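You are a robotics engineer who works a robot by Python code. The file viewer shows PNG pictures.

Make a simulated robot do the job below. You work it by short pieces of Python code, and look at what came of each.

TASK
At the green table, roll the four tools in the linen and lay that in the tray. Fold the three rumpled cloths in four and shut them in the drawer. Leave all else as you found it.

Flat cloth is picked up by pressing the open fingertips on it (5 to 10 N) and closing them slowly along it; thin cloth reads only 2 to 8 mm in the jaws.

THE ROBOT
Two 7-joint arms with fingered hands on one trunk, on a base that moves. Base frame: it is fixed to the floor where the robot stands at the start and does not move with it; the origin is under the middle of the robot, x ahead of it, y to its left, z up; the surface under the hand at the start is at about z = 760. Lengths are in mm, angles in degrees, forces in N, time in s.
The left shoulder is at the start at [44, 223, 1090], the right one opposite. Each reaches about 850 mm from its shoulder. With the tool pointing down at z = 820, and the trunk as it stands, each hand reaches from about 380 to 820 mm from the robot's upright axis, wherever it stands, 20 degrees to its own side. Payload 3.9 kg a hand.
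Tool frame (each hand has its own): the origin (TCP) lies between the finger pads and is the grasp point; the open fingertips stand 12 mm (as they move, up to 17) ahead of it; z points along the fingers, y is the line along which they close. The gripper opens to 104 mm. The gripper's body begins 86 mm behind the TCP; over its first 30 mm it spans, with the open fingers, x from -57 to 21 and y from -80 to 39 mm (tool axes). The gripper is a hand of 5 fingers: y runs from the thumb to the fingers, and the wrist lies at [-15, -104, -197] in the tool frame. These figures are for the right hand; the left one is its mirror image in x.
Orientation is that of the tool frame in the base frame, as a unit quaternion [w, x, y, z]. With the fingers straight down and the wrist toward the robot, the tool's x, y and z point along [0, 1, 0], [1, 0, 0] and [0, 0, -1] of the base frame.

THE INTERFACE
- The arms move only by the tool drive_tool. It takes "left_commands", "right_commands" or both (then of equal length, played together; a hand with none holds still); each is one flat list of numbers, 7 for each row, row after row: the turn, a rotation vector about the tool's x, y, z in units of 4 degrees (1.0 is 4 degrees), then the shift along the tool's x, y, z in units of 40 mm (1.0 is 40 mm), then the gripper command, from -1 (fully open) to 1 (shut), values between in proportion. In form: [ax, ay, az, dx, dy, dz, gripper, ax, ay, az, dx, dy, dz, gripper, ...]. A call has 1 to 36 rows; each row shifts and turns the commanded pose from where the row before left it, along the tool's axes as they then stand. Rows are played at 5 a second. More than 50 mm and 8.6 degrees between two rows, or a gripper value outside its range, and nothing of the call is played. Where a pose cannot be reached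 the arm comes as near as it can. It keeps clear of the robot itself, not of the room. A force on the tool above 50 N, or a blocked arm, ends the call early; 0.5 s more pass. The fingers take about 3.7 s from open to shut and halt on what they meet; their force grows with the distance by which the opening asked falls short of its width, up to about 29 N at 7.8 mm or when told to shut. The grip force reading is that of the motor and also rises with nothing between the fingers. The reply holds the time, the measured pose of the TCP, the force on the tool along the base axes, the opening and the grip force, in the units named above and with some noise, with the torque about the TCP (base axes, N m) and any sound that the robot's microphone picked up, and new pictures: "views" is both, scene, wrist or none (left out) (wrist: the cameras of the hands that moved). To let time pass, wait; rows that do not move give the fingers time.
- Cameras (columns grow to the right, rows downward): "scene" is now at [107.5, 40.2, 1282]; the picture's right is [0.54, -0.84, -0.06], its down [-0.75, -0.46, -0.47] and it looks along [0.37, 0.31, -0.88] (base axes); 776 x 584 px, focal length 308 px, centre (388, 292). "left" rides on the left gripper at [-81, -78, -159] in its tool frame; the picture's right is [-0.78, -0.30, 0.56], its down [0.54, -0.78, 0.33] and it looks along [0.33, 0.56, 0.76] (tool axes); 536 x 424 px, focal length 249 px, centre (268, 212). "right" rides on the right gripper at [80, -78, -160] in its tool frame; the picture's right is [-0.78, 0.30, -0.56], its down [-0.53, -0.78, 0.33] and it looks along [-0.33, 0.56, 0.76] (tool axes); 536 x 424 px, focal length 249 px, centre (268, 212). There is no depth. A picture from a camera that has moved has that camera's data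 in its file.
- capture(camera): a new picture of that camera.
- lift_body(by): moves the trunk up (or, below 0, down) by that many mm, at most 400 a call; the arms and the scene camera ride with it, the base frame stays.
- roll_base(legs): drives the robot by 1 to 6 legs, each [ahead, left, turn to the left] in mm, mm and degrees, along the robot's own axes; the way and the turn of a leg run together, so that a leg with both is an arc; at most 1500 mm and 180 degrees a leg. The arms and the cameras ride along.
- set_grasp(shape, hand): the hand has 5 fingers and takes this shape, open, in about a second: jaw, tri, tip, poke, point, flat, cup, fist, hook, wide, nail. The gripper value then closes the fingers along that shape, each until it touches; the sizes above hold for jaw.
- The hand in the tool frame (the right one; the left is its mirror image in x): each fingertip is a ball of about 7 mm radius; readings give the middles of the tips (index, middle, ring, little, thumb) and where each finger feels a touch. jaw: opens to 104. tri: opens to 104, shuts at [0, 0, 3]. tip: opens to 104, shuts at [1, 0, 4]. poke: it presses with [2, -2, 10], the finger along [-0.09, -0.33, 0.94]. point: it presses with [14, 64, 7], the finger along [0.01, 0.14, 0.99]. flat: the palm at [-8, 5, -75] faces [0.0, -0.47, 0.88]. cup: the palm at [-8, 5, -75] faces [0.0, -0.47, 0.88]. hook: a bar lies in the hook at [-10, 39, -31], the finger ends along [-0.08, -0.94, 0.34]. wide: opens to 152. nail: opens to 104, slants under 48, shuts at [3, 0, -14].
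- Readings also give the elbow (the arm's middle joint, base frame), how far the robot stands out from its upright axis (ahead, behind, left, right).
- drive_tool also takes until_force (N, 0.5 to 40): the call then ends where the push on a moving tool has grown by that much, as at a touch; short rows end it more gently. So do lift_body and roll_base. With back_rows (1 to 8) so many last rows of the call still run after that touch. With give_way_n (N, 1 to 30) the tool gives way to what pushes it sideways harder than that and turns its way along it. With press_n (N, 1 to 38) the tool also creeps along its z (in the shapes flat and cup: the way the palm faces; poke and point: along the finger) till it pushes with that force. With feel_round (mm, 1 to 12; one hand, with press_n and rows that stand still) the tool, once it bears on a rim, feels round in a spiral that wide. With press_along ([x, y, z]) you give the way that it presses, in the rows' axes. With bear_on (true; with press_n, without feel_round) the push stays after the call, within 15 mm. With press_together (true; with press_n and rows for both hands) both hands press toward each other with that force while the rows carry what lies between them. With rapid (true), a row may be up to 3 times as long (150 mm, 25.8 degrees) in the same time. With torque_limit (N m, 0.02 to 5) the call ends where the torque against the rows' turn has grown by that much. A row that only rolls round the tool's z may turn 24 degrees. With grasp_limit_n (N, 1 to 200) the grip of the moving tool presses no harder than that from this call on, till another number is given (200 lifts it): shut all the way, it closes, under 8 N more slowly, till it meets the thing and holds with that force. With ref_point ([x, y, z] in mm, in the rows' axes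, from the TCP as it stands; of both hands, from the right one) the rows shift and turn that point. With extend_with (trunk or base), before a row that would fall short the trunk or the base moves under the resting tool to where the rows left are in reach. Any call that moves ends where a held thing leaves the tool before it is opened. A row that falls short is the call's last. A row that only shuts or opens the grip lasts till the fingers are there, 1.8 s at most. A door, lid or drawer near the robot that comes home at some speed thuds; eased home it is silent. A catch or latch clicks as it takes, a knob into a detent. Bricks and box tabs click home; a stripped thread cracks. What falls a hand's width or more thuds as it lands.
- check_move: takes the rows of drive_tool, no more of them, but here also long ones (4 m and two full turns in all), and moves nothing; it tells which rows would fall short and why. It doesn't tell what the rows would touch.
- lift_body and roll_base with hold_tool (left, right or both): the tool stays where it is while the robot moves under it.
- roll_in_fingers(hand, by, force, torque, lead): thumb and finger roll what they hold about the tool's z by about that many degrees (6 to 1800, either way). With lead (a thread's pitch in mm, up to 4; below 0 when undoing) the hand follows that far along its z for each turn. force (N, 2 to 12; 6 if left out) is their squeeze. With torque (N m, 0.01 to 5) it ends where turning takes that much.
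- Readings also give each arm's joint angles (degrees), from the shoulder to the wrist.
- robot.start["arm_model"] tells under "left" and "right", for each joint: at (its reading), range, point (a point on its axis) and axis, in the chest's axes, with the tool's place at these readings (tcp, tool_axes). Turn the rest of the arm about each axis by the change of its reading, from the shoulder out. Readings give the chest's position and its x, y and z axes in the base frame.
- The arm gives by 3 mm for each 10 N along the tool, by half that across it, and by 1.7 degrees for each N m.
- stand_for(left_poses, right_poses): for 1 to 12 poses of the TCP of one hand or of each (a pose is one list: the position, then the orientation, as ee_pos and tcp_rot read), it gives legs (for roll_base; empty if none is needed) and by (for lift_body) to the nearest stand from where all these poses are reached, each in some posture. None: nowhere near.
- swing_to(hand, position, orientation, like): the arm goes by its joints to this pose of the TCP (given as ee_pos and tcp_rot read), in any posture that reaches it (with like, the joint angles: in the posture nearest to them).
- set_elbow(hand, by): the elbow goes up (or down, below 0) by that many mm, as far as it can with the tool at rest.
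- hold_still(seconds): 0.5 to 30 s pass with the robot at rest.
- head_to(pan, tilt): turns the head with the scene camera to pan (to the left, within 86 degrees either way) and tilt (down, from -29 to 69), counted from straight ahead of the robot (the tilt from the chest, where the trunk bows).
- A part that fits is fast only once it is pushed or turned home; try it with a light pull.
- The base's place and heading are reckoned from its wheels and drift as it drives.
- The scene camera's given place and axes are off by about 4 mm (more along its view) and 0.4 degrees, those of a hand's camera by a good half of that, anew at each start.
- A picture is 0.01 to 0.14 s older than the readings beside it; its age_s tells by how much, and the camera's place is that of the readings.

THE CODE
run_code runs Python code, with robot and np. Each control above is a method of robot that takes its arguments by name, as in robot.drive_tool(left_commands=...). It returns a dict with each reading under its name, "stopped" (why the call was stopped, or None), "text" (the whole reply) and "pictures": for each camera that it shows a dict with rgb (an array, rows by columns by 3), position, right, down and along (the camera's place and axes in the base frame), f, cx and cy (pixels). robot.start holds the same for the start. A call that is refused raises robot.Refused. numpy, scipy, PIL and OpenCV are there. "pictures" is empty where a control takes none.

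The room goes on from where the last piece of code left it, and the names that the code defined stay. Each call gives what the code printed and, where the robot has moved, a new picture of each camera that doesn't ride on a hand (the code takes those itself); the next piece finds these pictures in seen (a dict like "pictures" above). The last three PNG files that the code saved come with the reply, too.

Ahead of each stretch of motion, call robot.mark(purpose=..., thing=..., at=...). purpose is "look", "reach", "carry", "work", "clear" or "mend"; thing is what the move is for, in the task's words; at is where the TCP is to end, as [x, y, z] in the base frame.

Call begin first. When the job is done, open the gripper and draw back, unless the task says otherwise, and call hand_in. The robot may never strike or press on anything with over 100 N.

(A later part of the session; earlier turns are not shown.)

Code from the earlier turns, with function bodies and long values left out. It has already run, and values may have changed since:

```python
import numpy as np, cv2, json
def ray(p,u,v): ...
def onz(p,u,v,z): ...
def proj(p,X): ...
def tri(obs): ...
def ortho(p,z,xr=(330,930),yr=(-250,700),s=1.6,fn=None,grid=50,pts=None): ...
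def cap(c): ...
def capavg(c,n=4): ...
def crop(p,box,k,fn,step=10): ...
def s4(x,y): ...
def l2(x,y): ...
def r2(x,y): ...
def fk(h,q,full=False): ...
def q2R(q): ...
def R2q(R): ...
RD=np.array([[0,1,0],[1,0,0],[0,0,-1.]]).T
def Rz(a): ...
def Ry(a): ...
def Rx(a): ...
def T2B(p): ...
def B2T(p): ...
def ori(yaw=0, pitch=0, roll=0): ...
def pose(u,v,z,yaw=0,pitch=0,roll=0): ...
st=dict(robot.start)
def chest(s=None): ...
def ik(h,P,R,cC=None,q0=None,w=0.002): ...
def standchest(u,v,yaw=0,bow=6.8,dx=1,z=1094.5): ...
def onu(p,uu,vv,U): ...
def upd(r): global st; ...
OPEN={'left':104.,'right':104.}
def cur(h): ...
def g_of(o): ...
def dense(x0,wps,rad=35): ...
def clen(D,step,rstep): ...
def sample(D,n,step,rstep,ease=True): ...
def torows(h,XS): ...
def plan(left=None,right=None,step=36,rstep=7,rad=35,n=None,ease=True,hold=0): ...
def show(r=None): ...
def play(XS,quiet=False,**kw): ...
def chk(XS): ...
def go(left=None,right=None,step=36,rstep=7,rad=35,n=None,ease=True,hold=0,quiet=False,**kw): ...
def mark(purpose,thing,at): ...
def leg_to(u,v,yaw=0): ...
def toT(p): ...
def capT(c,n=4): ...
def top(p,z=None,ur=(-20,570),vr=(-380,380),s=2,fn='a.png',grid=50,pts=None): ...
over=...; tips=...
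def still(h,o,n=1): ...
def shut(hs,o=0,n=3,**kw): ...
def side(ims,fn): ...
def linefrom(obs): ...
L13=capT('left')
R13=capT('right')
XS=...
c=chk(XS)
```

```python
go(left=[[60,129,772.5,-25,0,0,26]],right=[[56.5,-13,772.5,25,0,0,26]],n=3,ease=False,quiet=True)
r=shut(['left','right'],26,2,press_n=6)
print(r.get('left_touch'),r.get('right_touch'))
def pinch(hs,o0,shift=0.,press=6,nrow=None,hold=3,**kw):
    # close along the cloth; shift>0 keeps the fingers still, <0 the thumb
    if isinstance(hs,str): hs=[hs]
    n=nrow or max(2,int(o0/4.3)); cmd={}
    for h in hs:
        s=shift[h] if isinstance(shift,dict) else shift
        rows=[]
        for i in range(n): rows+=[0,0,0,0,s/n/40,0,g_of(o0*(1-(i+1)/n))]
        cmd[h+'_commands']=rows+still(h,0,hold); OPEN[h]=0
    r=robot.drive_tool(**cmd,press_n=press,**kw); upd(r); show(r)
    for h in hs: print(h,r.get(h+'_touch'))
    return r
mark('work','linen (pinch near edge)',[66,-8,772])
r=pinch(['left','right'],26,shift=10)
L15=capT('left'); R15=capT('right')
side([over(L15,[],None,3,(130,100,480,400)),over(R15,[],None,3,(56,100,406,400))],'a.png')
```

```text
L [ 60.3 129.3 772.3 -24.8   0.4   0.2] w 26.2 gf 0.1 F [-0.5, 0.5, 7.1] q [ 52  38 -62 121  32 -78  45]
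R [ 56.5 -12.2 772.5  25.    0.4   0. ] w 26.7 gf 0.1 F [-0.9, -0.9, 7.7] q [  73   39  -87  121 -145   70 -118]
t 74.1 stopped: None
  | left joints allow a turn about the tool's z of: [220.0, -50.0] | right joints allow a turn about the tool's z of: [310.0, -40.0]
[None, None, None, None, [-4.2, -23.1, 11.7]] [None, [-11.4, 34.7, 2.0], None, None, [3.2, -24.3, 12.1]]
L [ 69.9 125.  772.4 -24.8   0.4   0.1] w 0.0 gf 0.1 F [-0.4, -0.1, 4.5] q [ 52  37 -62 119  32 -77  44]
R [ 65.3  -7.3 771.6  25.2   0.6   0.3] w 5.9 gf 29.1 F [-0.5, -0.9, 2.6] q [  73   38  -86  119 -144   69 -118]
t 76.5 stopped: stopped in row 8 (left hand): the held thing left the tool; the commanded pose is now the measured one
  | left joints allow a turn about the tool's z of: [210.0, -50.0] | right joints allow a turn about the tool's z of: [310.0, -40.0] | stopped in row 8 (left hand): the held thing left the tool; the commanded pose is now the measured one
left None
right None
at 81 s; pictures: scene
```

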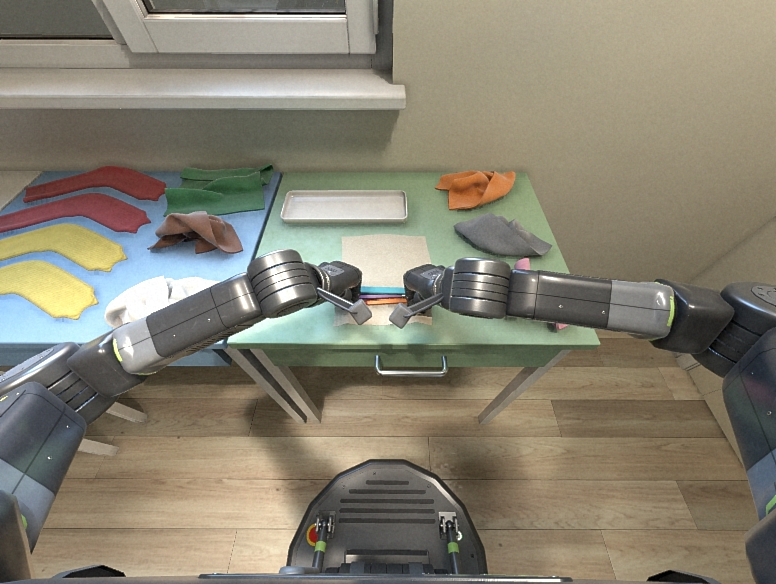

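```python
show(); print(st['text'][:1500])
L15=capT('left'); R15=capT('right')
side([over(L15,[],None,3,(130,100,480,400)),over(R15,[],None,3,(56,100,406,400))],'v1.png')
side([top(L15,764,(10,170),(-60,180),4,None,10),top(R15,764,(10,170),(-60,180),4,None,10)],'v2.png')
```

```text
L [ 69.9 125.  772.4 -24.8   0.4   0.1] w 0.0 gf 0.1 F [-0.4, -0.1, 4.5] q [ 52  37 -62 119  32 -77  44]
R [ 65.3  -7.3 771.6  25.2   0.6   0.3] w 5.9 gf 29.1 F [-0.5, -0.9, 2.6] q [  73   38  -86  119 -144   69 -118]
time_s: 76.5
left_ee_pos: [516.6, 353.9, 772.4]
left_tcp_rot: [0.003, 0.903, 0.43, 0.002]
left_contact_force: [-0.4, -0.1, 4.5]
left_mean force: [-1.22, 0.27, 4.46]
left_moment: [-0.04, -0.09, 0.03]
left_grip_width: 0.0
left_gripper_force: 0.1
left_shape: jaw
left_fingertips: [[-5.7, 7.3, 4.5], [11.0, 5.0, 3.2], [28.5, 0.2, -0.9], [42.5, 1.8, -11.9], [1.3, -3.4, 2.9]]
left_joint angles: [52.3, 36.8, -61.6, 119.4, 32.5, -77.4, 44.3]
left_elbow: [395.0, 724.0, 905.0]
right_ee_pos: [479.5, 226.8, 771.6]
right_tcp_rot: [0.001, 0.637, 0.771, 0.006]
right_contact_force: [-0.5, -0.9, 2.6]
right_mean force: [-2.57, 0.95, 7.23]
right_moment: [0.04, -0.09, -0.01]
right_grip_width: 5.9
right_gripper_force: 29.1
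right_shape: jaw
right_fingertips: [[4.4, 9.9, 2.5], [-9.7, 6.0, 1.9], [-28.7, 4.7, -0.1], [-42.7, 7.1, -12.0], [-0.2, 5.0, -4.2]]
right_joint angles: [72.8, 38.3, -86.5, 119.0, -144.3, 68.6, -118.1]
right_elbow: [237.0, -78.0, 981.0]
left joints allow a turn about the tool's z of: [210.0, -50.0]
right joints allow a turn about the tool's z of: [310.0, -40.0]
trunk travel left (down, up): [-210.0, 181.0]
robot x, y, heading: [58.2, 390.8, -14.2]
stands out: [500.0, 410.0, 480.0, 470.0]
chest position: [62.0, 390.6, 1093.5]
chest axes: [[0.9621, -0.2452, -0.1193], [0.247, 0.969, -0.0001], [0.1156, -0.0294, 0.9929]]
head pan, tilt: [0.1, 47.9]
stopped in row 8 (left hand): the held thing left the tool; the commanded pose is now the measured one
at 87 s; pictures: v2.png
```

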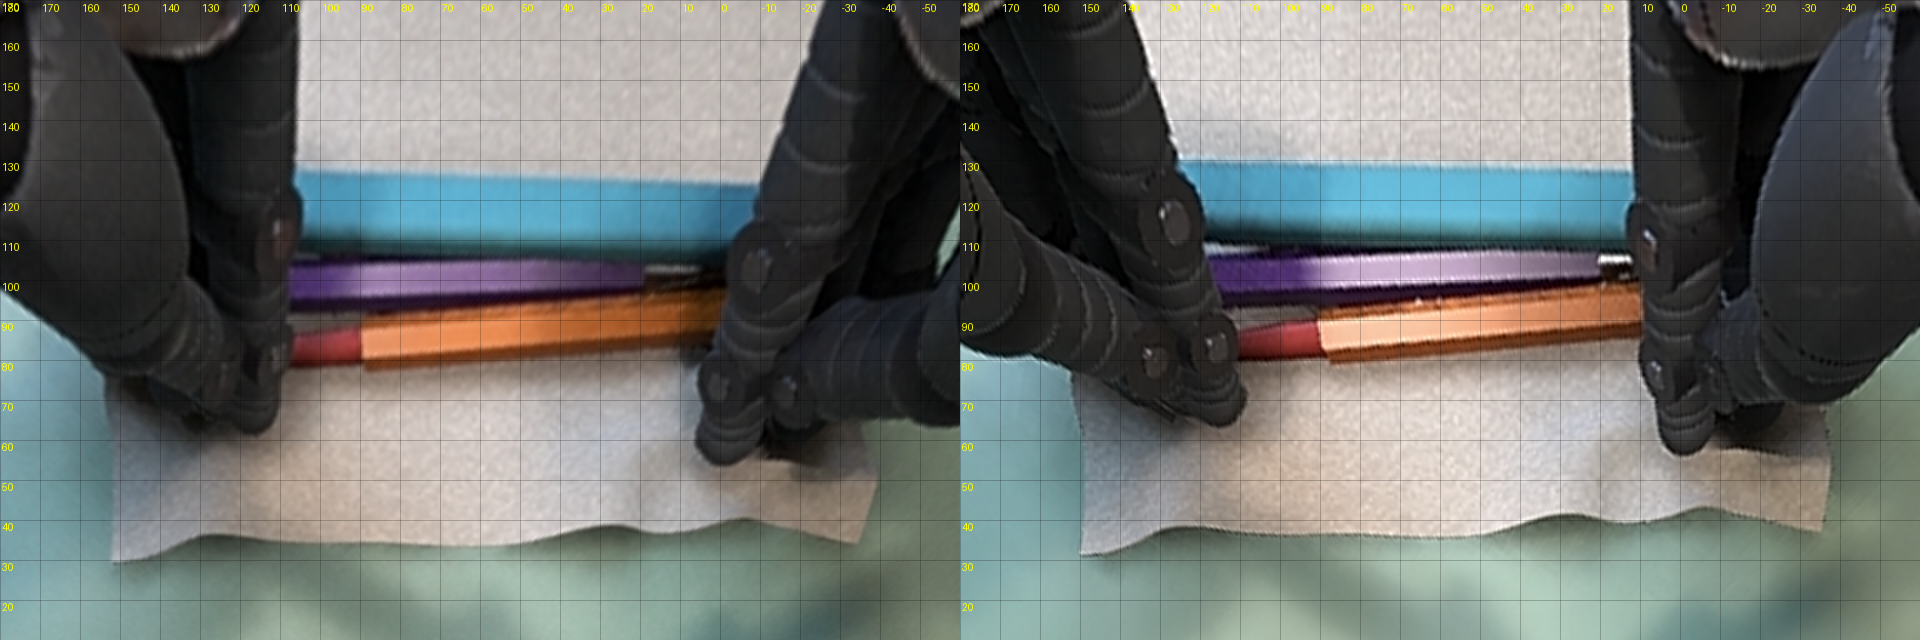

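View /workdir/runs/start0/v1.png

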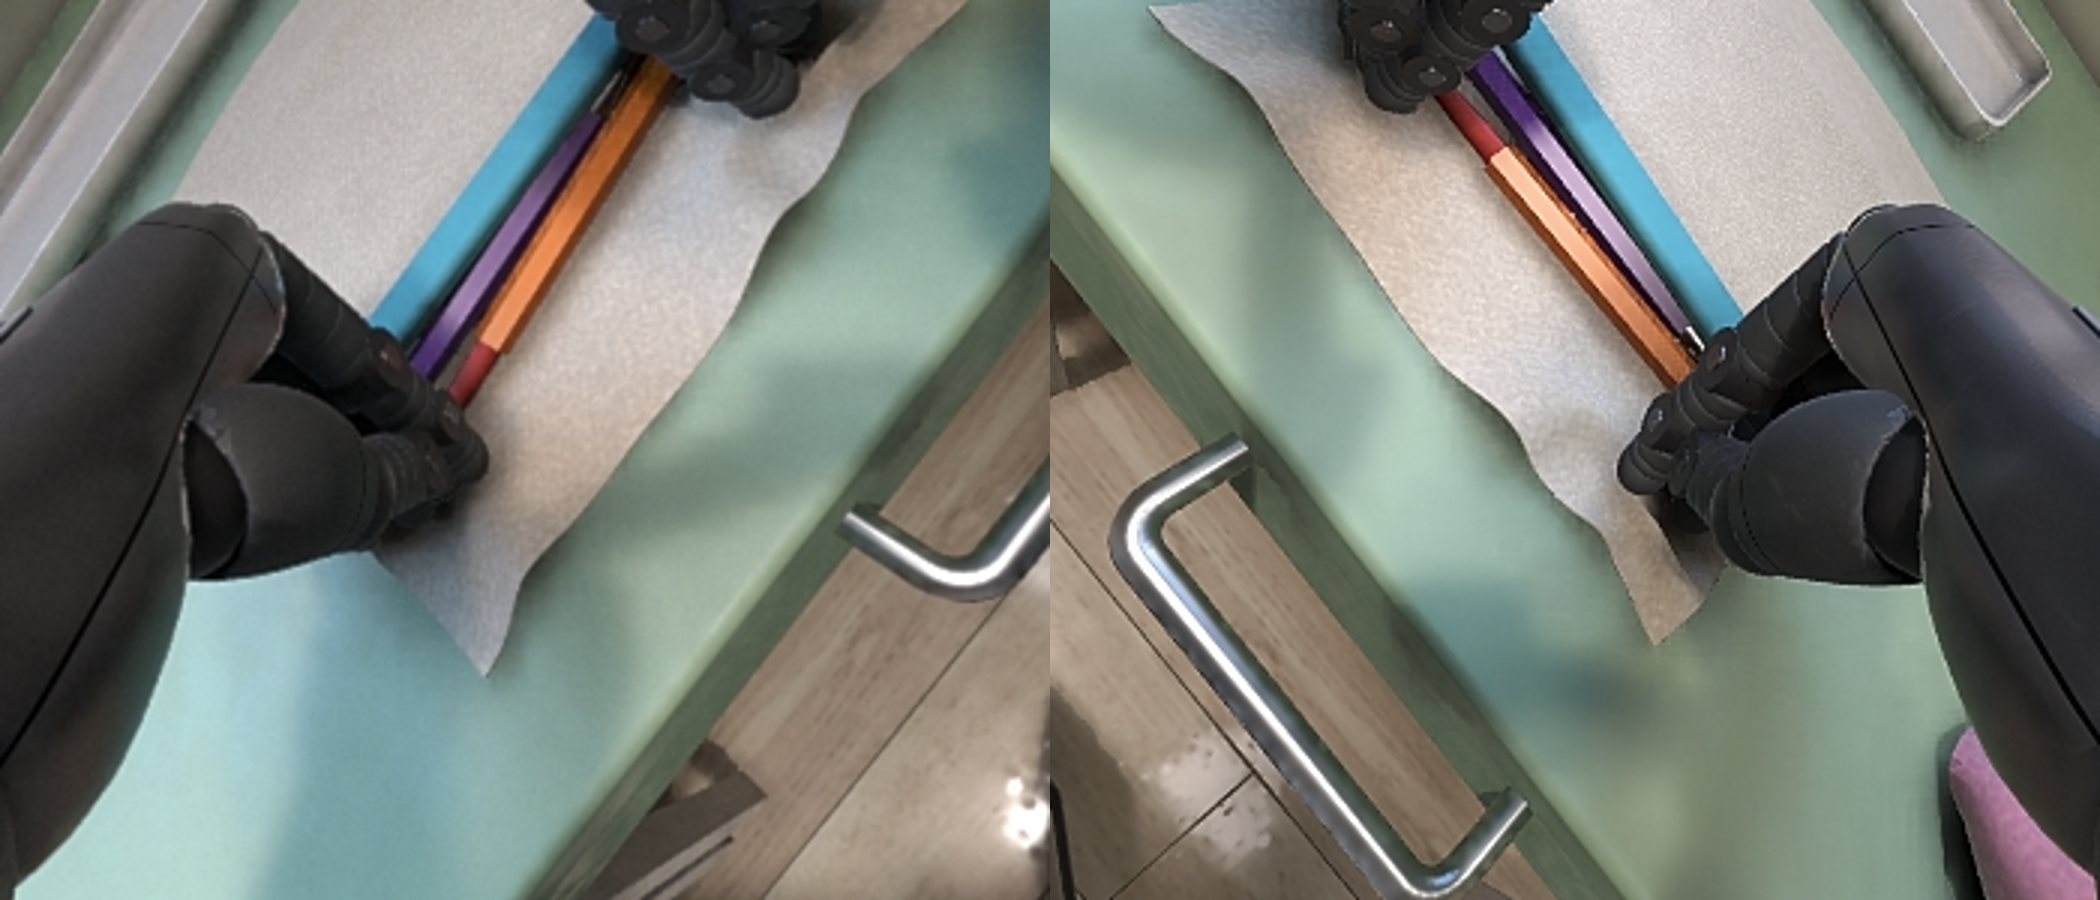

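```python
def gam(p,g=0.55):
    q=dict(p); q['rgb']=(255*(p['rgb']/255.)**g).astype(np.uint8); return q
L15=capT('left',8); R15=capT('right',8)
side([over(gam(L15),[],None,7,(320,50,450,180)),over(gam(R15),[],None,7,(210,200,340,330))],'v1.png')
r=robot.capture(camera='scene'); print(r['text'][:1200])
```

```text
taken
at 99 s; pictures: v1.png
```

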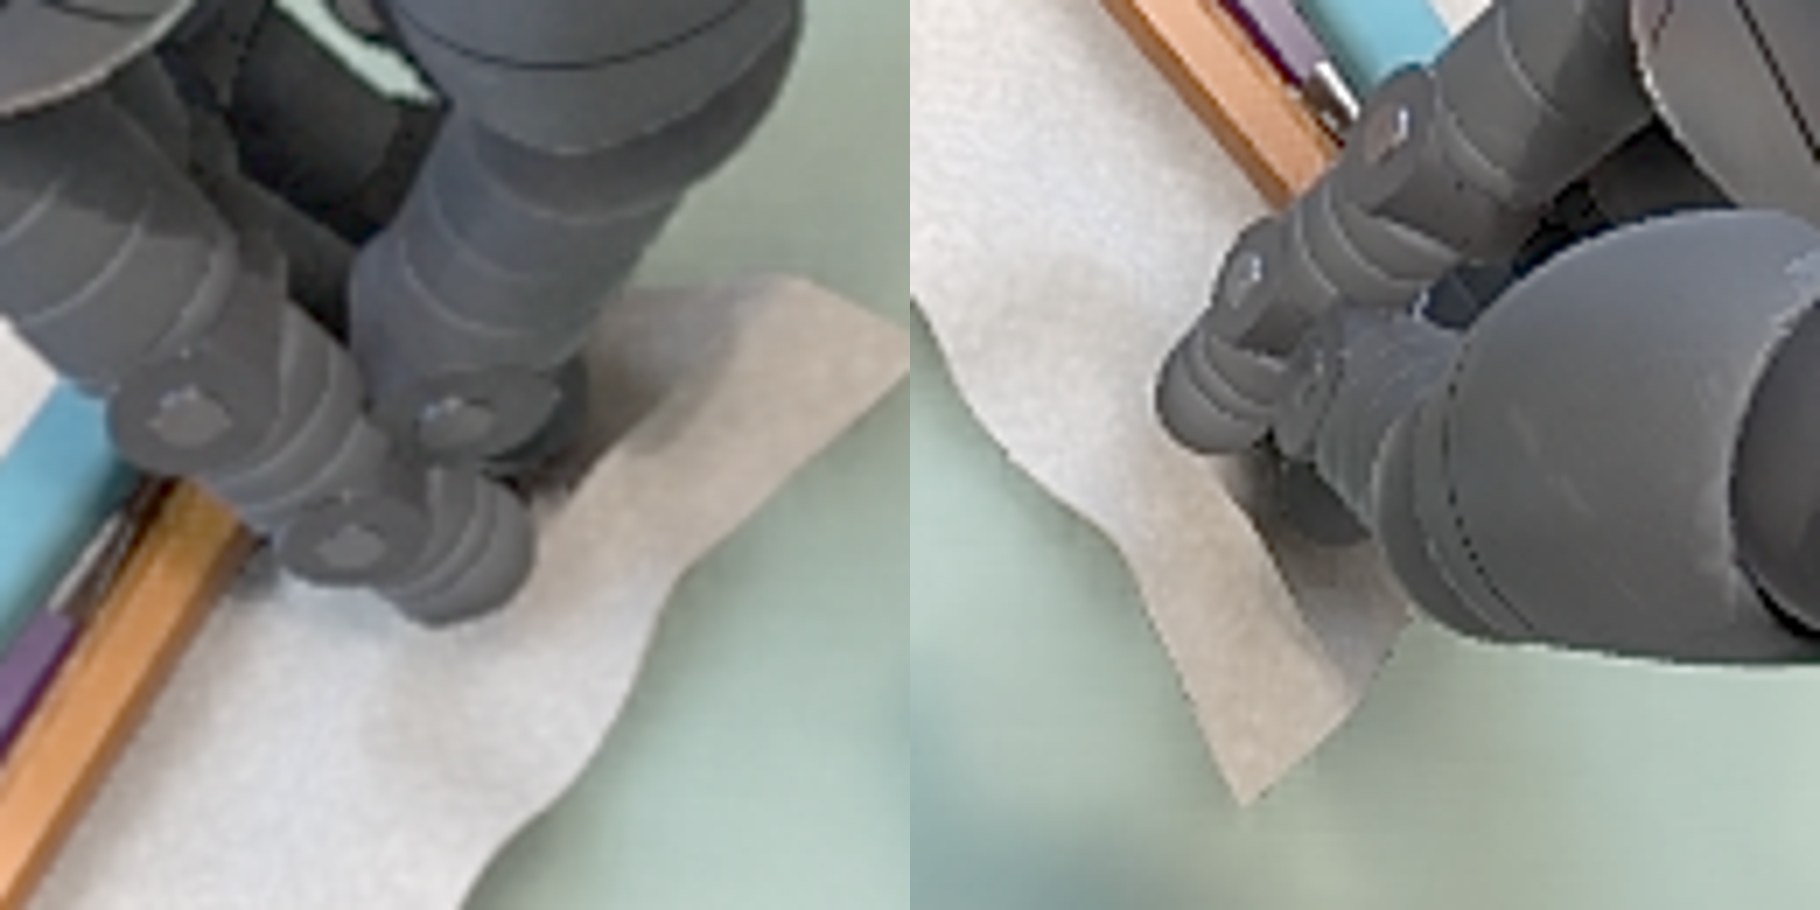

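```python
OPEN['left']=OPEN['right']=0
mark('work','linen (lift near edge)',[65,-7,786])
r=go(right=[[None,None,786]],n=3,ease=False); print(r.get('left_touch'),r.get('right_touch'),st['right_fingertips'])
L16=capT('left',2); R16=capT('right',2)
side([over(gam(L16,.7),[],None,4,(250,0,480,230)),over(gam(R16,.7),[],None,4,(150,130,380,360))],'v1.png')
```

```text
L [ 70.2 125.  772.2 -24.8   0.4   0.2] w 0.0 gf 29.4 F [-0.1, 0.6, 4.2] q [ 52  37 -62 119  32 -77  44]
R [ 65.5  -7.2 785.1  25.2   0.5   0.3] w 0.0 gf 3.4 F [0.0, 0.1, -0.7] q [  74   38  -86  120 -142   70 -118]
t 100.7 stopped: None
  | right joints allow a turn about the tool's z of: [310.0, -40.0]
None None [[7.8, 2.1, 3.1], [-10.1, 1.9, 3.4], [-28.0, 3.6, -0.5], [-41.9, 6.2, -12.1], [-1.1, 10.5, -2.0]]
at 103 s; pictures: scene, v1.png
```

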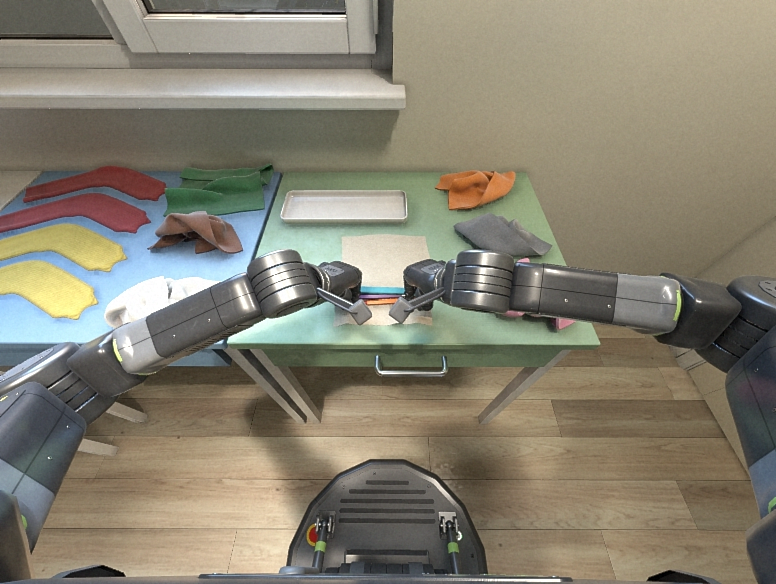

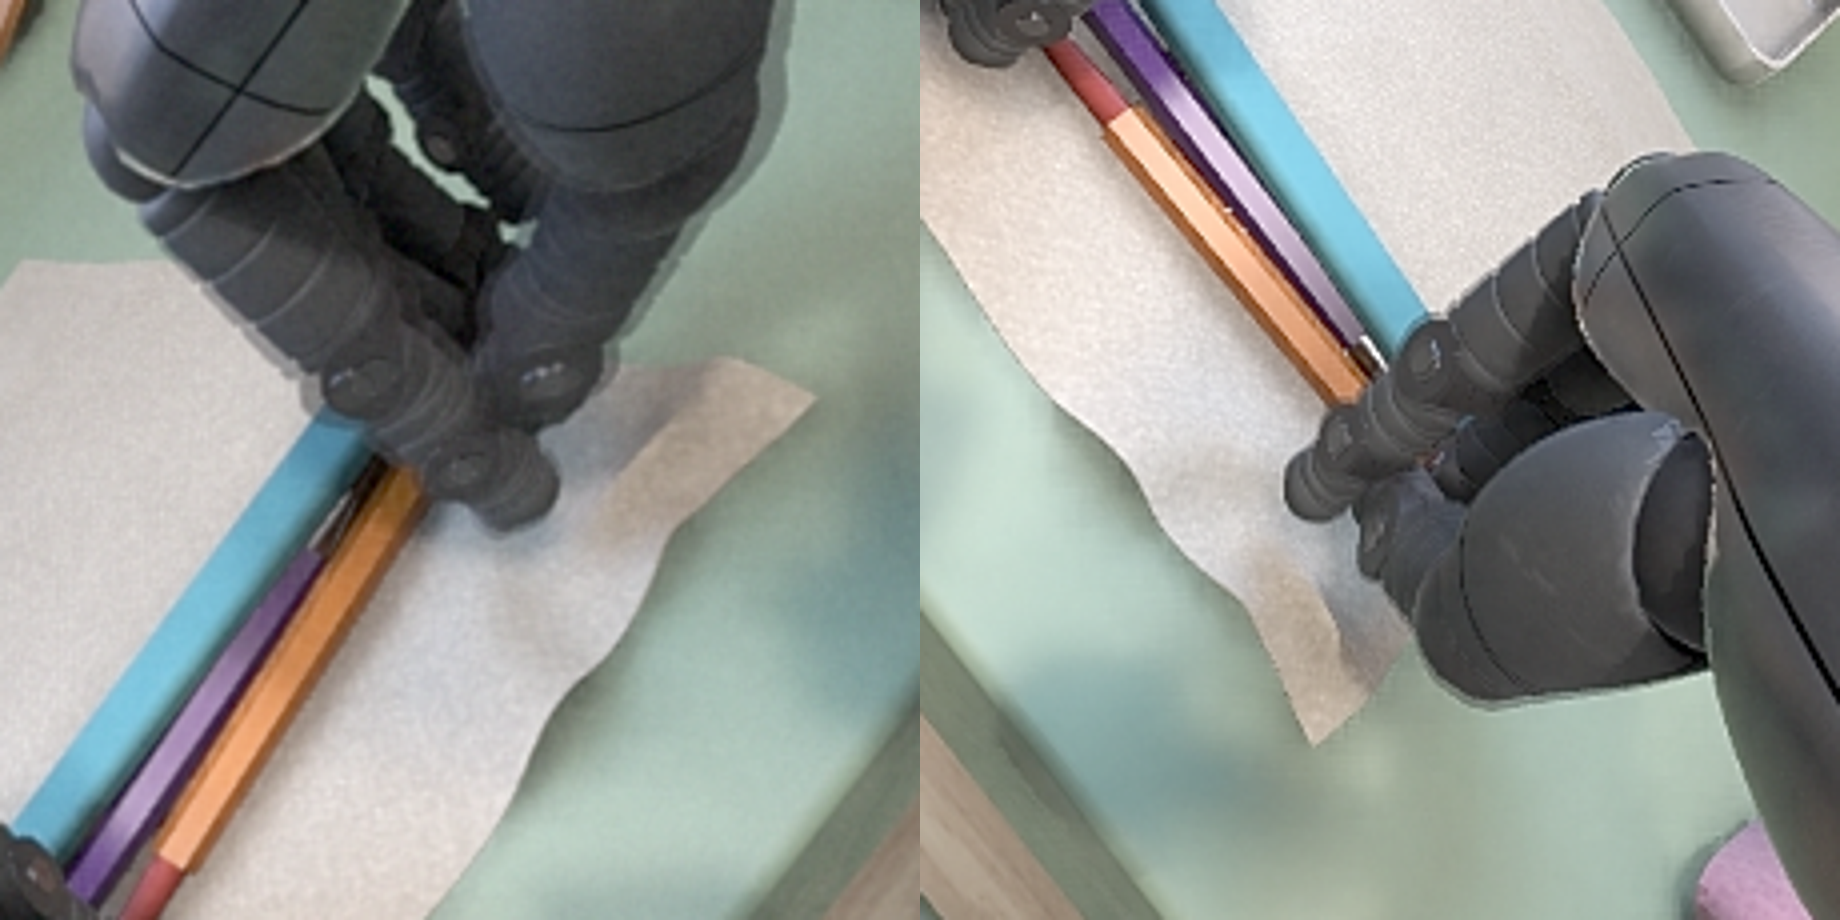

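```python
mark('mend','linen (slide its edge over the table edge)',[12,-8,772])
r=go(left=[[69,125,772.3,-25,0,0,8]],right=[[67,-8,772.5,25,0,0,8]],n=3,ease=False,grasp_limit_n=8,quiet=True)
r=shut(['left','right'],8,2,press_n=4); print(r.get('left_touch'),r.get('right_touch'))
l=cur('left'); q=cur('right')
r=go(left=[[l[0]-30]],right=[[q[0]-30]],n=4,ease=False,press_n=4); print(r.get('left_touch'),r.get('right_touch'))
L17=capT('left',2); R17=capT('right',2)
side([top(L17,762,(-50,130),(-60,180),4,None,10),top(R17,762,(-50,130),(-60,180),4,None,10)],'v1.png')
```

```text
L [ 69.2 125.3 772.8 -25.1   0.2  -0.1] w 7.8 gf 0.0 F [-0.4, 0.1, 0.9] q [ 52  37 -61 120  33 -77  44]
R [ 66.9  -8.3 772.4  25.2   0.2  -0.1] w 8.1 gf 0.0 F [-0.5, 0.1, 1.4] q [  73   38  -86  119 -144   69 -118]
t 106.8 stopped: stopped in row 2 (right hand): the held thing left the tool; the commanded pose is now the measured one
  | left joints allow a turn about the tool's z of: [210.0, -50.0] | right joints allow a turn about the tool's z of: [310.0, -40.0] | stopped in row 2 (right hand): the held thing left the tool; the commanded pose is now the measured one
None None
L [ 38.9 125.  772.1 -25.1   0.3  -0.1] w 8.1 gf 0.1 F [0.9, 0.0, 4.9] q [ 50  38 -62 125  30 -80  47]
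R [ 37.7  -7.7 773.   25.    0.2  -0.1] w 5.9 gf 0.0 F [0.1, -0.1, 6.6] q [  72   39  -87  124 -147   72 -115]
t 108.4 stopped: None
  | left joints allow a turn about the tool's z of: [220.0, -50.0] | right joints allow a turn about the tool's z of: [310.0, -40.0]
[None, None, None, None, [-3.7, -12.9, 12.1]] [None, None, None, None, [3.2, -14.8, 13.3]]
at 108 s; pictures: scene, v1.png
```

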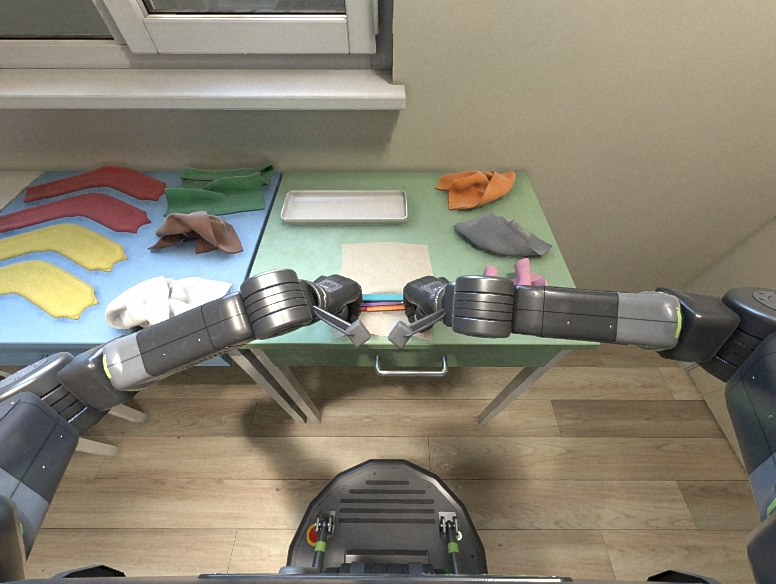

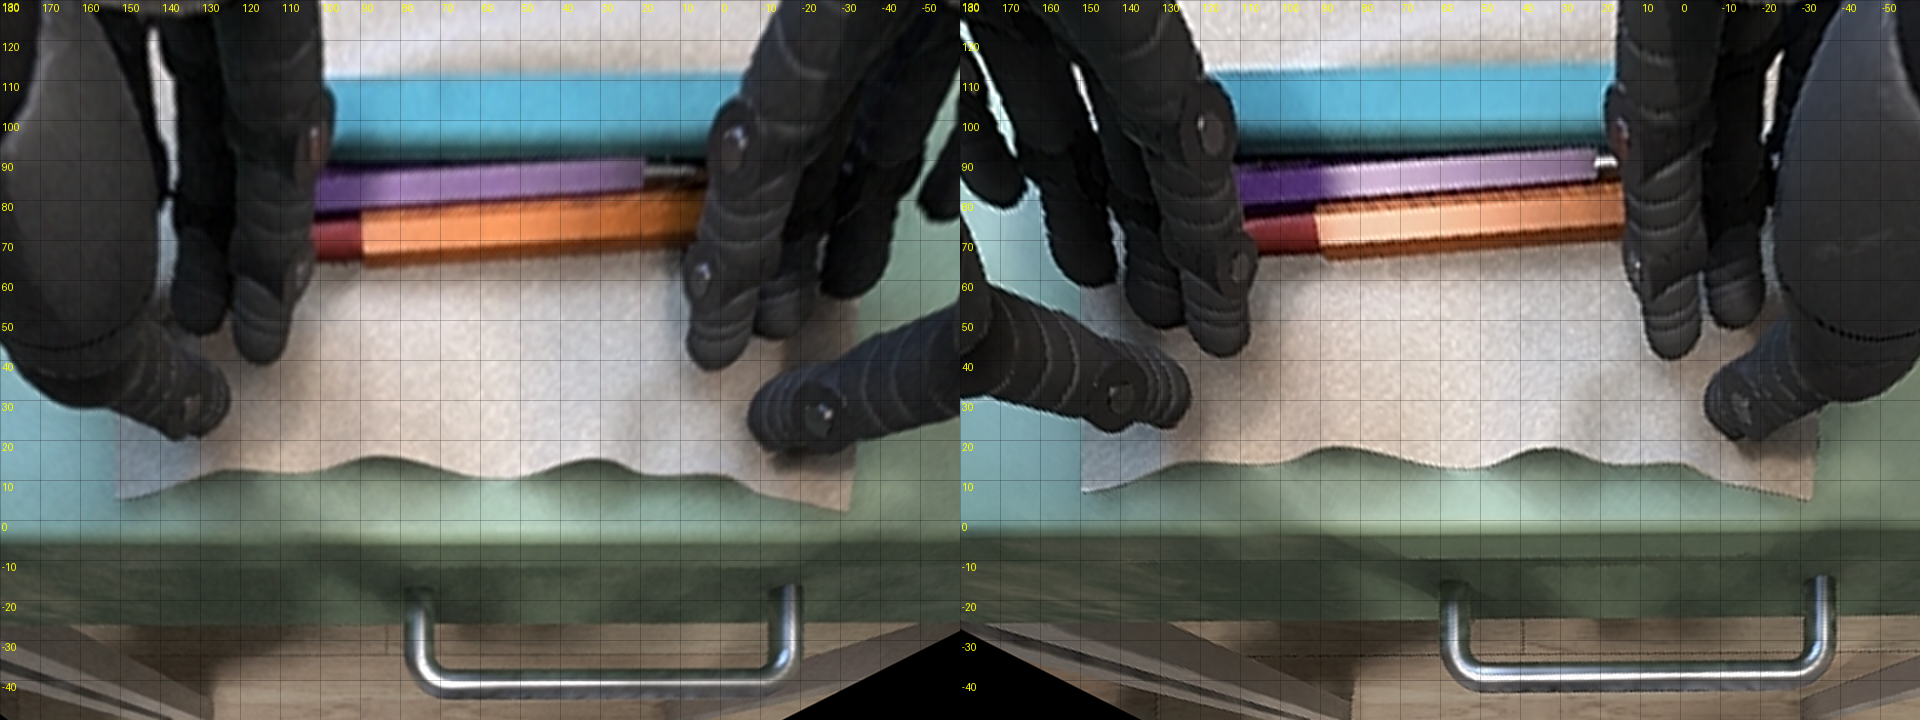

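```python
l=cur('left'); q=cur('right')
r=go(left=[[l[0]-14,None,None,None,-7],[l[0]-36]],right=[[q[0]-14,None,None,None,-7],[q[0]-36]],n=6,ease=False,rad=3,press_n=4); print(r.get('left_touch'),r.get('right_touch'))
print(tips('left').round(1),tips('right').round(1))
L18=capT('left',2); R18=capT('right',2)
side([top(L18,760,(-60,120),(-60,180),4,None,10),top(R18,760,(-60,120),(-60,180),4,None,10)],'v1.png')
side([over(gam(L18,.8),[],None,3,(200,0,500,330)),over(gam(R18,.8),[],None,3,(36,0,336,330))],'v2.png')
```

```text
L [  3.4 125.1 773.3 -25.1  -6.9  -0.3] w 7.6 gf 0.0 F [0.0, 0.1, 2.8] q [ 51  37 -62 128  36 -88  49]
R [  1.3  -8.2 773.5  25.2  -6.7   0.1] w 9.2 gf 0.1 F [0.9, 0.7, 3.1] q [  73   38  -87  127 -139   78 -114]
t 110.2 stopped: None
  | left joints allow a turn about the tool's z of: [230.0, -90.0] | right joints allow a turn about the tool's z of: [90.0, -40.0]
None None
[[ 10.2 115.5 767.5]
 [ 17.2 130.8 767.7]
 [ 25.1 145.6 772.7]
 [ 35.2 156.4 783.6]
 [ -9.1 130.5 770.4]] [[  8.5   1.9 768.3]
 [ 16.4 -13.1 768. ]
 [ 22.8 -28.7 772.6]
 [ 32.5 -40.7 784. ]
 [-10.1 -12.6 772.3]]
at 110 s; pictures: scene, v1.png, v2.png
```

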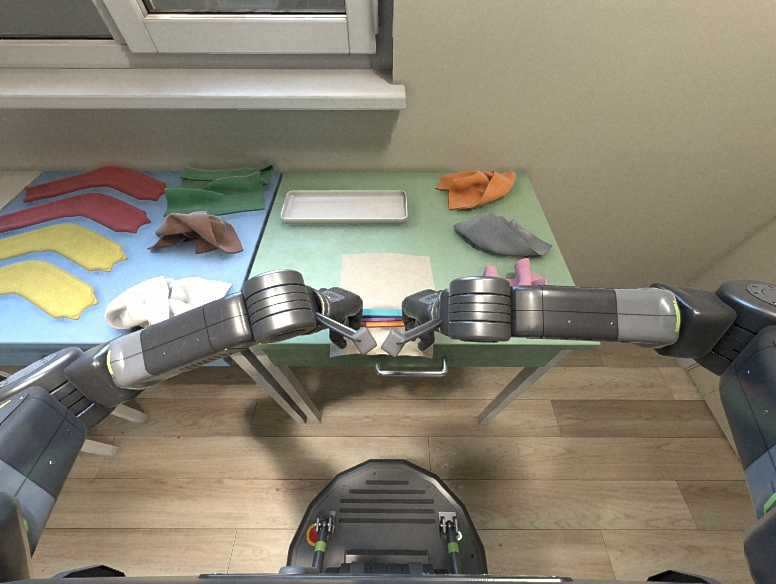

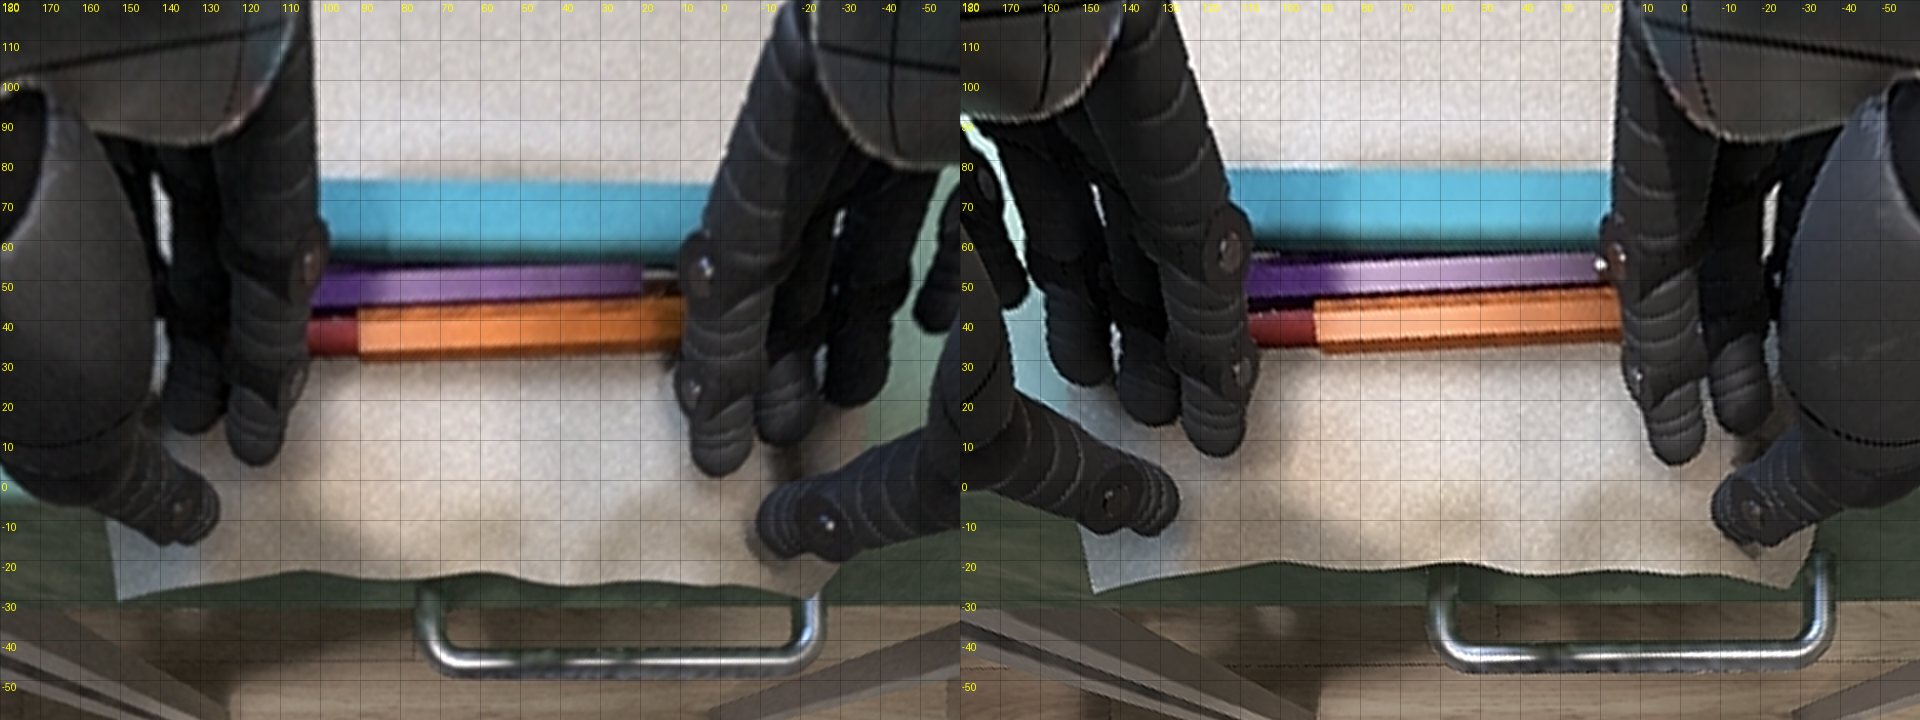

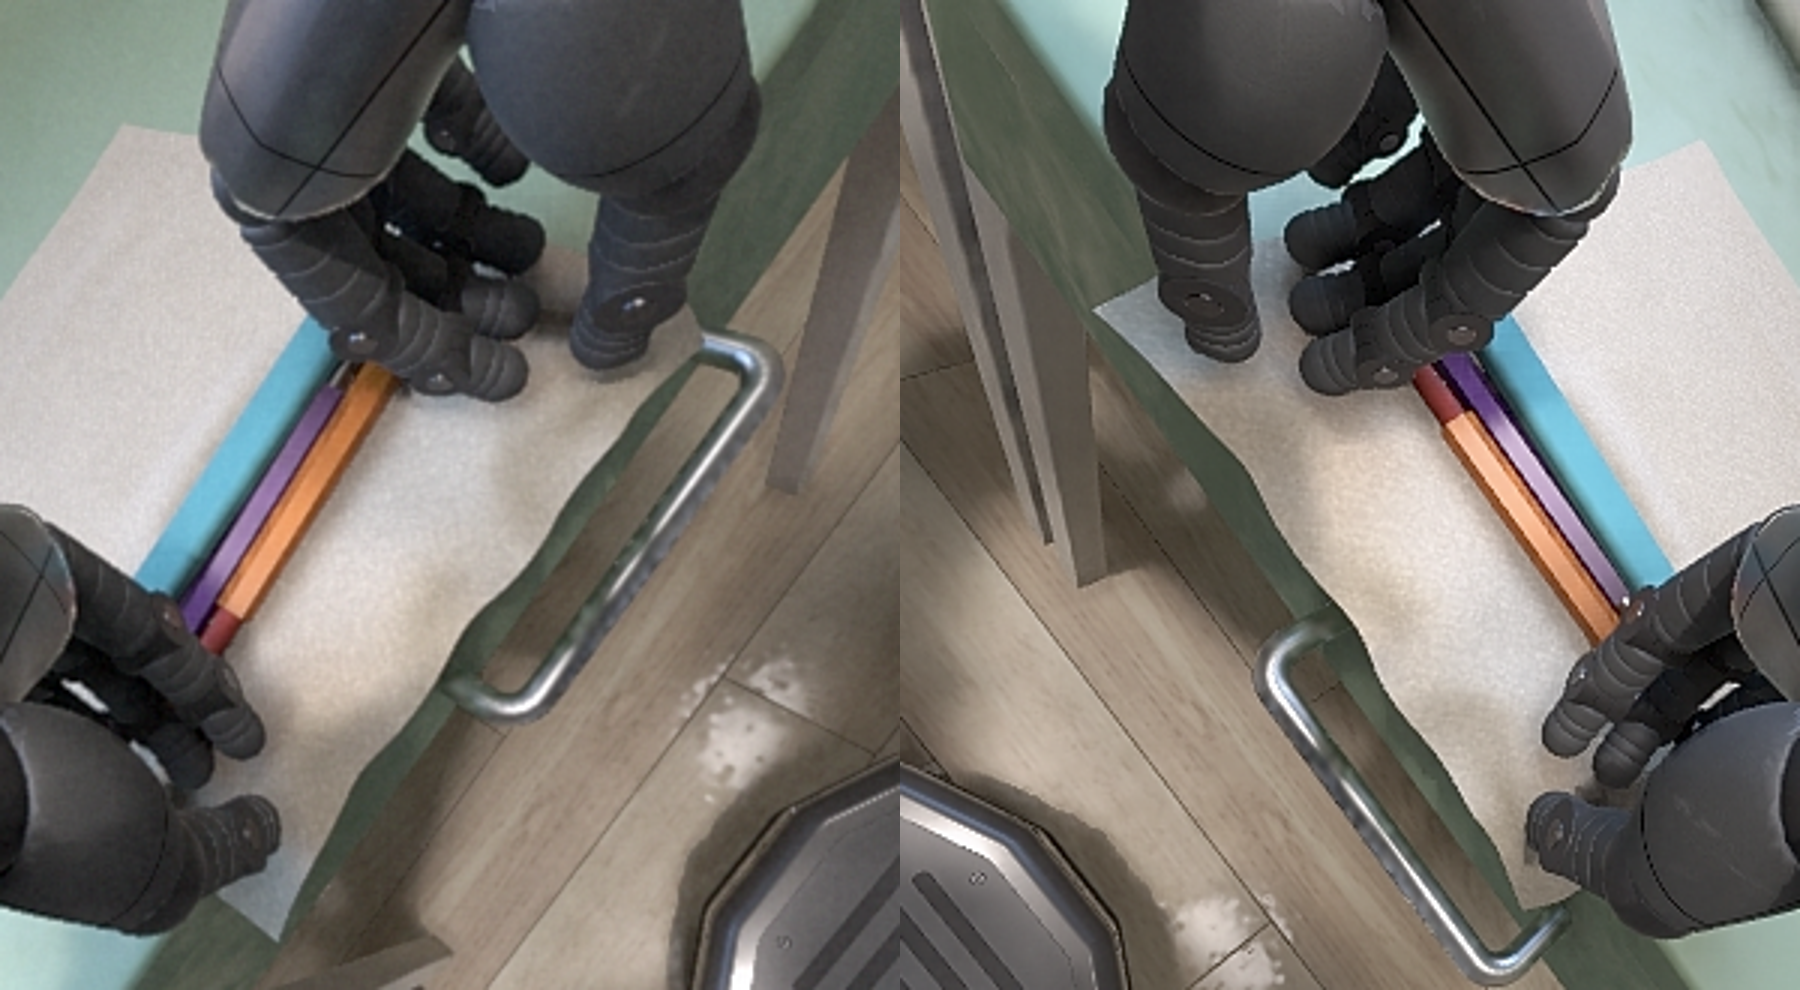

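```python
def viathumb(u,v,z,yaw,pitch,o,roll=0):
    R=Rz(yaw)@Ry(-pitch)@Rx(roll)@RD
    P=np.array([u,v,z])-R@np.array([0,-(o/2+7.5),2.8]); return [P[0],P[1],P[2],yaw,pitch,roll,o]
def path_under(v,sg):
    return [viathumb(-25,v+sg*5,779,-sg*25,3,20),viathumb(-43,v+sg*9,766,-sg*23,25,36),viathumb(-43,v+sg*7,735,-sg*20,48,46),
            viathumb(-30,v+sg*3,725,-sg*20,55,46),viathumb(-17,v,732,-sg*20,55,46),viathumb(-16.5,v,755,-sg*20,55,46)]
WL=path_under(129,1); WR=path_under(-9,-1)
mark('reach','linen (near edge)',WR[-1])
XS=plan(left=WL,right=WR,step=13,rstep=6.5,rad=8); print(len(XS['left']))
c=chk(XS)
```

```text
15
check: right hand would fall short: row 4, 5, 6, 7, 8, 9, 10, 11 (row 4: joint 5 at its end (1 is at the shoulder); short by 3.0 mm and 5.0 degrees; another posture of the arm reaches the last pose; with extend_with the robot looks for a place from which the rows are in reach)
left fingertips at the last pose, as now bent (base frame): [[451.0, 360.0, 787.0], [460.0, 374.0, 787.0], [467.0, 390.0, 790.0], [468.0, 406.0, 799.0], [443.0, 373.0, 768.0]]
right fingertips at the last pose, as now bent (base frame): [[423.0, 253.0, 787.0], [426.0, 237.0, 788.0], [424.0, 219.0, 789.0], [416.0, 204.0, 798.0], [410.0, 247.0, 768.0]]
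at 110 s; pictures: scene
```

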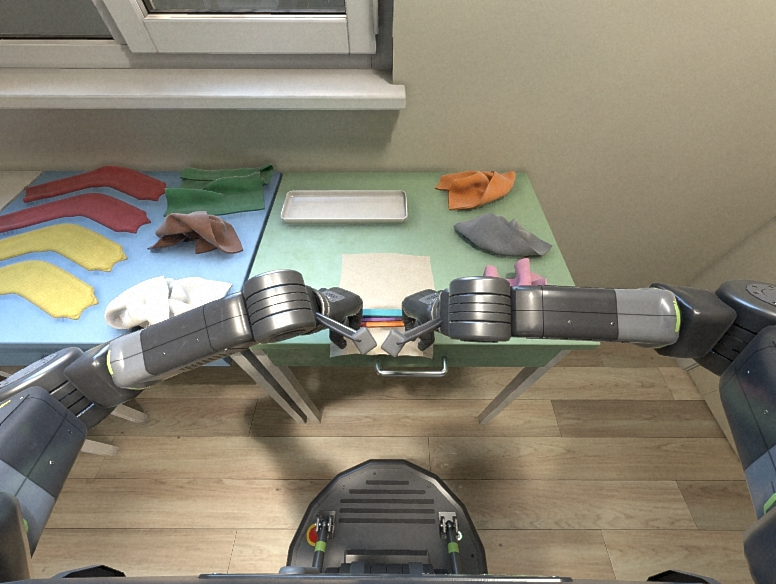

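```python
def simpath(h,XS,q=None,w=0.02,cC=None):
    q=np.array(st[h+'_joint angles'] if q is None else q,float); out=[]
    for x in XS:
        q,e=ik(h,T2B(x[:3]),ori(*x[3:6]),cC,q,w); out.append((q.round().astype(int),round(e,1)))
    return out
for o in simpath('right',XS['right']): print(o)
def path_under2(v,sg,yaw,pit):
    return [viathumb(-25,v+sg*5,779,-sg*(25+yaw)/2,3,20),viathumb(-43,v+sg*9,766,-sg*yaw,pit*.45,36),viathumb(-43,v+sg*7,735,-sg*yaw,pit*.87,46),
            viathumb(-30,v+sg*3,725,-sg*yaw,pit,46),viathumb(-17,v,732,-sg*yaw,pit,46),viathumb(-16.5,v,755,-sg*yaw,pit,46)]
for yaw in (30,38,45):
    X2=plan(right=path_under2(-9,-1,yaw,52),step=13,rstep=6.5,rad=8)
    print(yaw,robot.check_move(right_commands=torows('right',X2['right']))['text'].split('\n')[0])
```

```text
(array([  72,   38,  -88,  129, -144,   78, -112]), np.float64(0.0))
(array([  70,   40,  -89,  134, -153,   78, -109]), np.float64(0.0))
(array([  66,   42,  -90,  137, -163,   78, -106]), np.float64(0.0))
(array([  98,   33, -123,  138, -164,   74,  -77]), np.float64(17.2))
(array([ 118,    1, -147,  140, -164,   81,  -35]), np.float64(29.4))
(array([ 114,   -3, -147,  140, -164,   92,  -31]), np.float64(38.0))
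(array([ 109,   -6, -147,  139, -164,  102,  -29]), np.float64(46.5))
(array([ 105,   -9, -147,  137, -164,  110,  -28]), np.float64(55.4))
(array([ 102,  -10, -147,  135, -164,  115,  -28]), np.float64(64.8))
(array([ 101,  -10, -147,  133, -164,  115,  -27]), np.float64(77.0))
(array([ 100,  -11, -147,  130, -164,  115,  -27]), np.float64(89.9))
(array([ 101,  -11, -147,  129, -164,  115,  -27]), np.float64(87.9))
(array([ 103,  -11, -147,  130, -164,  115,  -26]), np.float64(84.2))
(array([ 104,  -11, -147,  132, -164,  115,  -26]), np.float64(81.6))
(array([ 105,  -11, -147,  132, -164,  115,  -26]), np.float64(80.4))
30 right hand would fall short: row 4, 5, 6, 7, 8, 9, 10 (row 4: joint 5 at its end (1 is at the shoulder); short by 4.0 mm and 5.0 degrees; another posture of the arm reaches the last pose; with extend_with the robot looks for a place from which the rows are in reach)
38 right hand would fall short: row 6, 7, 8, 9, 10 (row 6: joint 5, 7 at its end (1 is at the shoulder); short by 5.0 mm and 6.0 degrees; another posture of the arm reaches the last pose; with extend_with the robot looks for a place from which the rows are in reach)
45 every row is in reach
at 110 s; pictures: scene
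```

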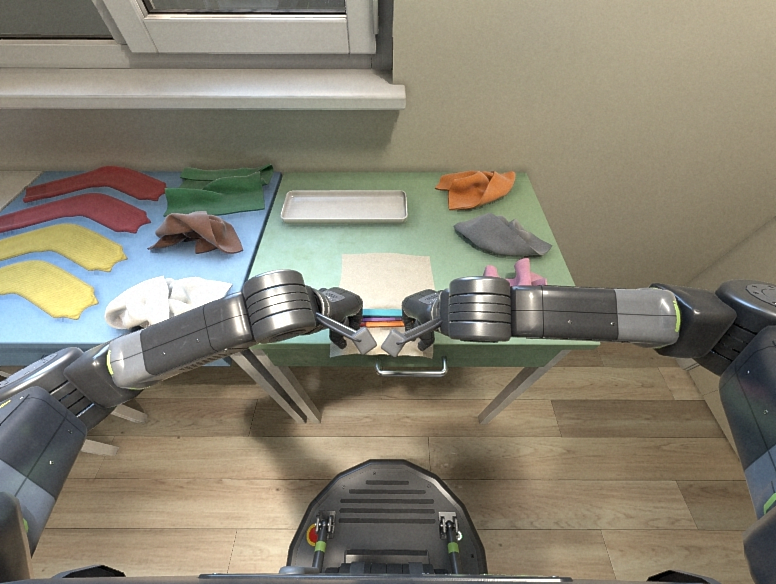

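```python
WL=path_under2(129,1,25,54); WR=path_under2(-10,-1,45,52)
XS=plan(left=WL,right=WR,step=13,rstep=6.5,rad=8); print(len(XS['left']))
c,C=chest()
for (q,e),x in zip(simpath('right',XS['right']),XS['right']):
    P,A,pts=fk('right',q,True); print(x.round(),q,e,B2T(c+C@pts[3]).round())
# append close + fold to check the whole
def fold_rows(x0,wps,n): return sample(dense(x0,wps,10),n,13,6.5)
full={}
for h,sg,v,yw,pt in (('left',1,129,25,54),('right',-1,-10,45,52)):
    x1=np.array(viathumb(-16,v,758,-sg*yw,pt,0))
    full[h]=np.vstack([XS[h],x1,fold_rows(x1,[viathumb(-10,v,782,-sg*yw,pt*.8,0),viathumb(15,v,800,-sg*(yw+28)/2,pt*.35,0),viathumb(45,v,798,-sg*28,5,0),viathumb(58,v,789,-sg*28,-3,0)],12)])
print(robot.check_move(**{h+'_commands':torows(h,x) for h,x in full.items()})['text'])
```

```text
15
[ -2.  -7. 776.  28.  -4.   0.  11.] [  73   39  -88  129 -142   77 -115] 0.0 [ -96. -366.  982.]
[ -7.  -6. 780.  32.  -0.   0.  16.] [  72   41  -89  132 -147   72 -117] 0.0 [-104. -375.  980.]
[-12.  -5. 782.  36.   5.   0.  21.] [  70   44  -89  134 -152   68 -119] 0.0 [-118. -388.  977.]
[-16.  -4. 781.  38.  10.   0.  26.] [  67   48  -90  136 -160   62 -119] 0.0 [-138. -405.  973.]
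[-21.  -4. 780.  41.  16.   0.  30.] [  44   49  -70  138 -164   58 -134] 0.1 [-197. -410.  911.]
[-25.  -3. 779.  44.  21.   0.  34.] [  25   47  -53  138 -164   52 -148] 0.0 [-256. -404.  870.]
[-28.  -3. 775.  45.  27.   0.  38.] [  12   44  -43  137 -164   43 -158] 0.0 [-304. -393.  846.]
[-28.  -3. 770.  45.  33.   0.  40.] [   2   42  -36  134 -164   32 -166] 0.0 [-346. -386.  837.]
[-29.  -3. 764.  45.  39.   0.  43.] [  -3   41  -34  131 -164   21 -170] 0.0 [-368. -382.  835.]
[-29.  -3. 759.  45.  45.   0.  46.] [  -6   40  -33  127 -164    9 -172] 0.8 [-381. -377.  834.]
[-19.  -1. 752.  45.  51.   0.  46.] [  -5   40  -35  121 -164   -2 -172] 2.9 [-377. -377.  833.]
[ -9.   1. 757.  45.  52.   0.  46.] [  -3   39  -35  120 -164   -2 -172] 1.0 [-369. -373.  828.]
[ -5.   2. 768.  45.  52.   0.  46.] [  -3   39  -35  122 -164    0 -172] 0.0 [-369. -373.  828.]
[ -5.   2. 776.  45.  52.   0.  46.] [  -3   39  -34  124 -164    2 -172] 0.0 [-369. -373.  829.]
[ -5.   2. 781.  45.  52.   0.  46.] [  -3   39  -34  124 -163    3 -171] 0.0 [-369. -373.  829.]
every row is in reach
left fingertips at the last pose, as now bent (base frame): [[515.0, 344.0, 786.0], [527.0, 356.0, 786.0], [538.0, 369.0, 790.0], [550.0, 376.0, 802.0], [501.0, 364.0, 787.0]]
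right fingertips at the last pose, as now bent (base frame): [[488.0, 236.0, 785.0], [493.0, 219.0, 785.0], [496.0, 203.0, 789.0], [502.0, 189.0, 801.0], [467.0, 225.0, 787.0]]
at 110 s; pictures: scene
```

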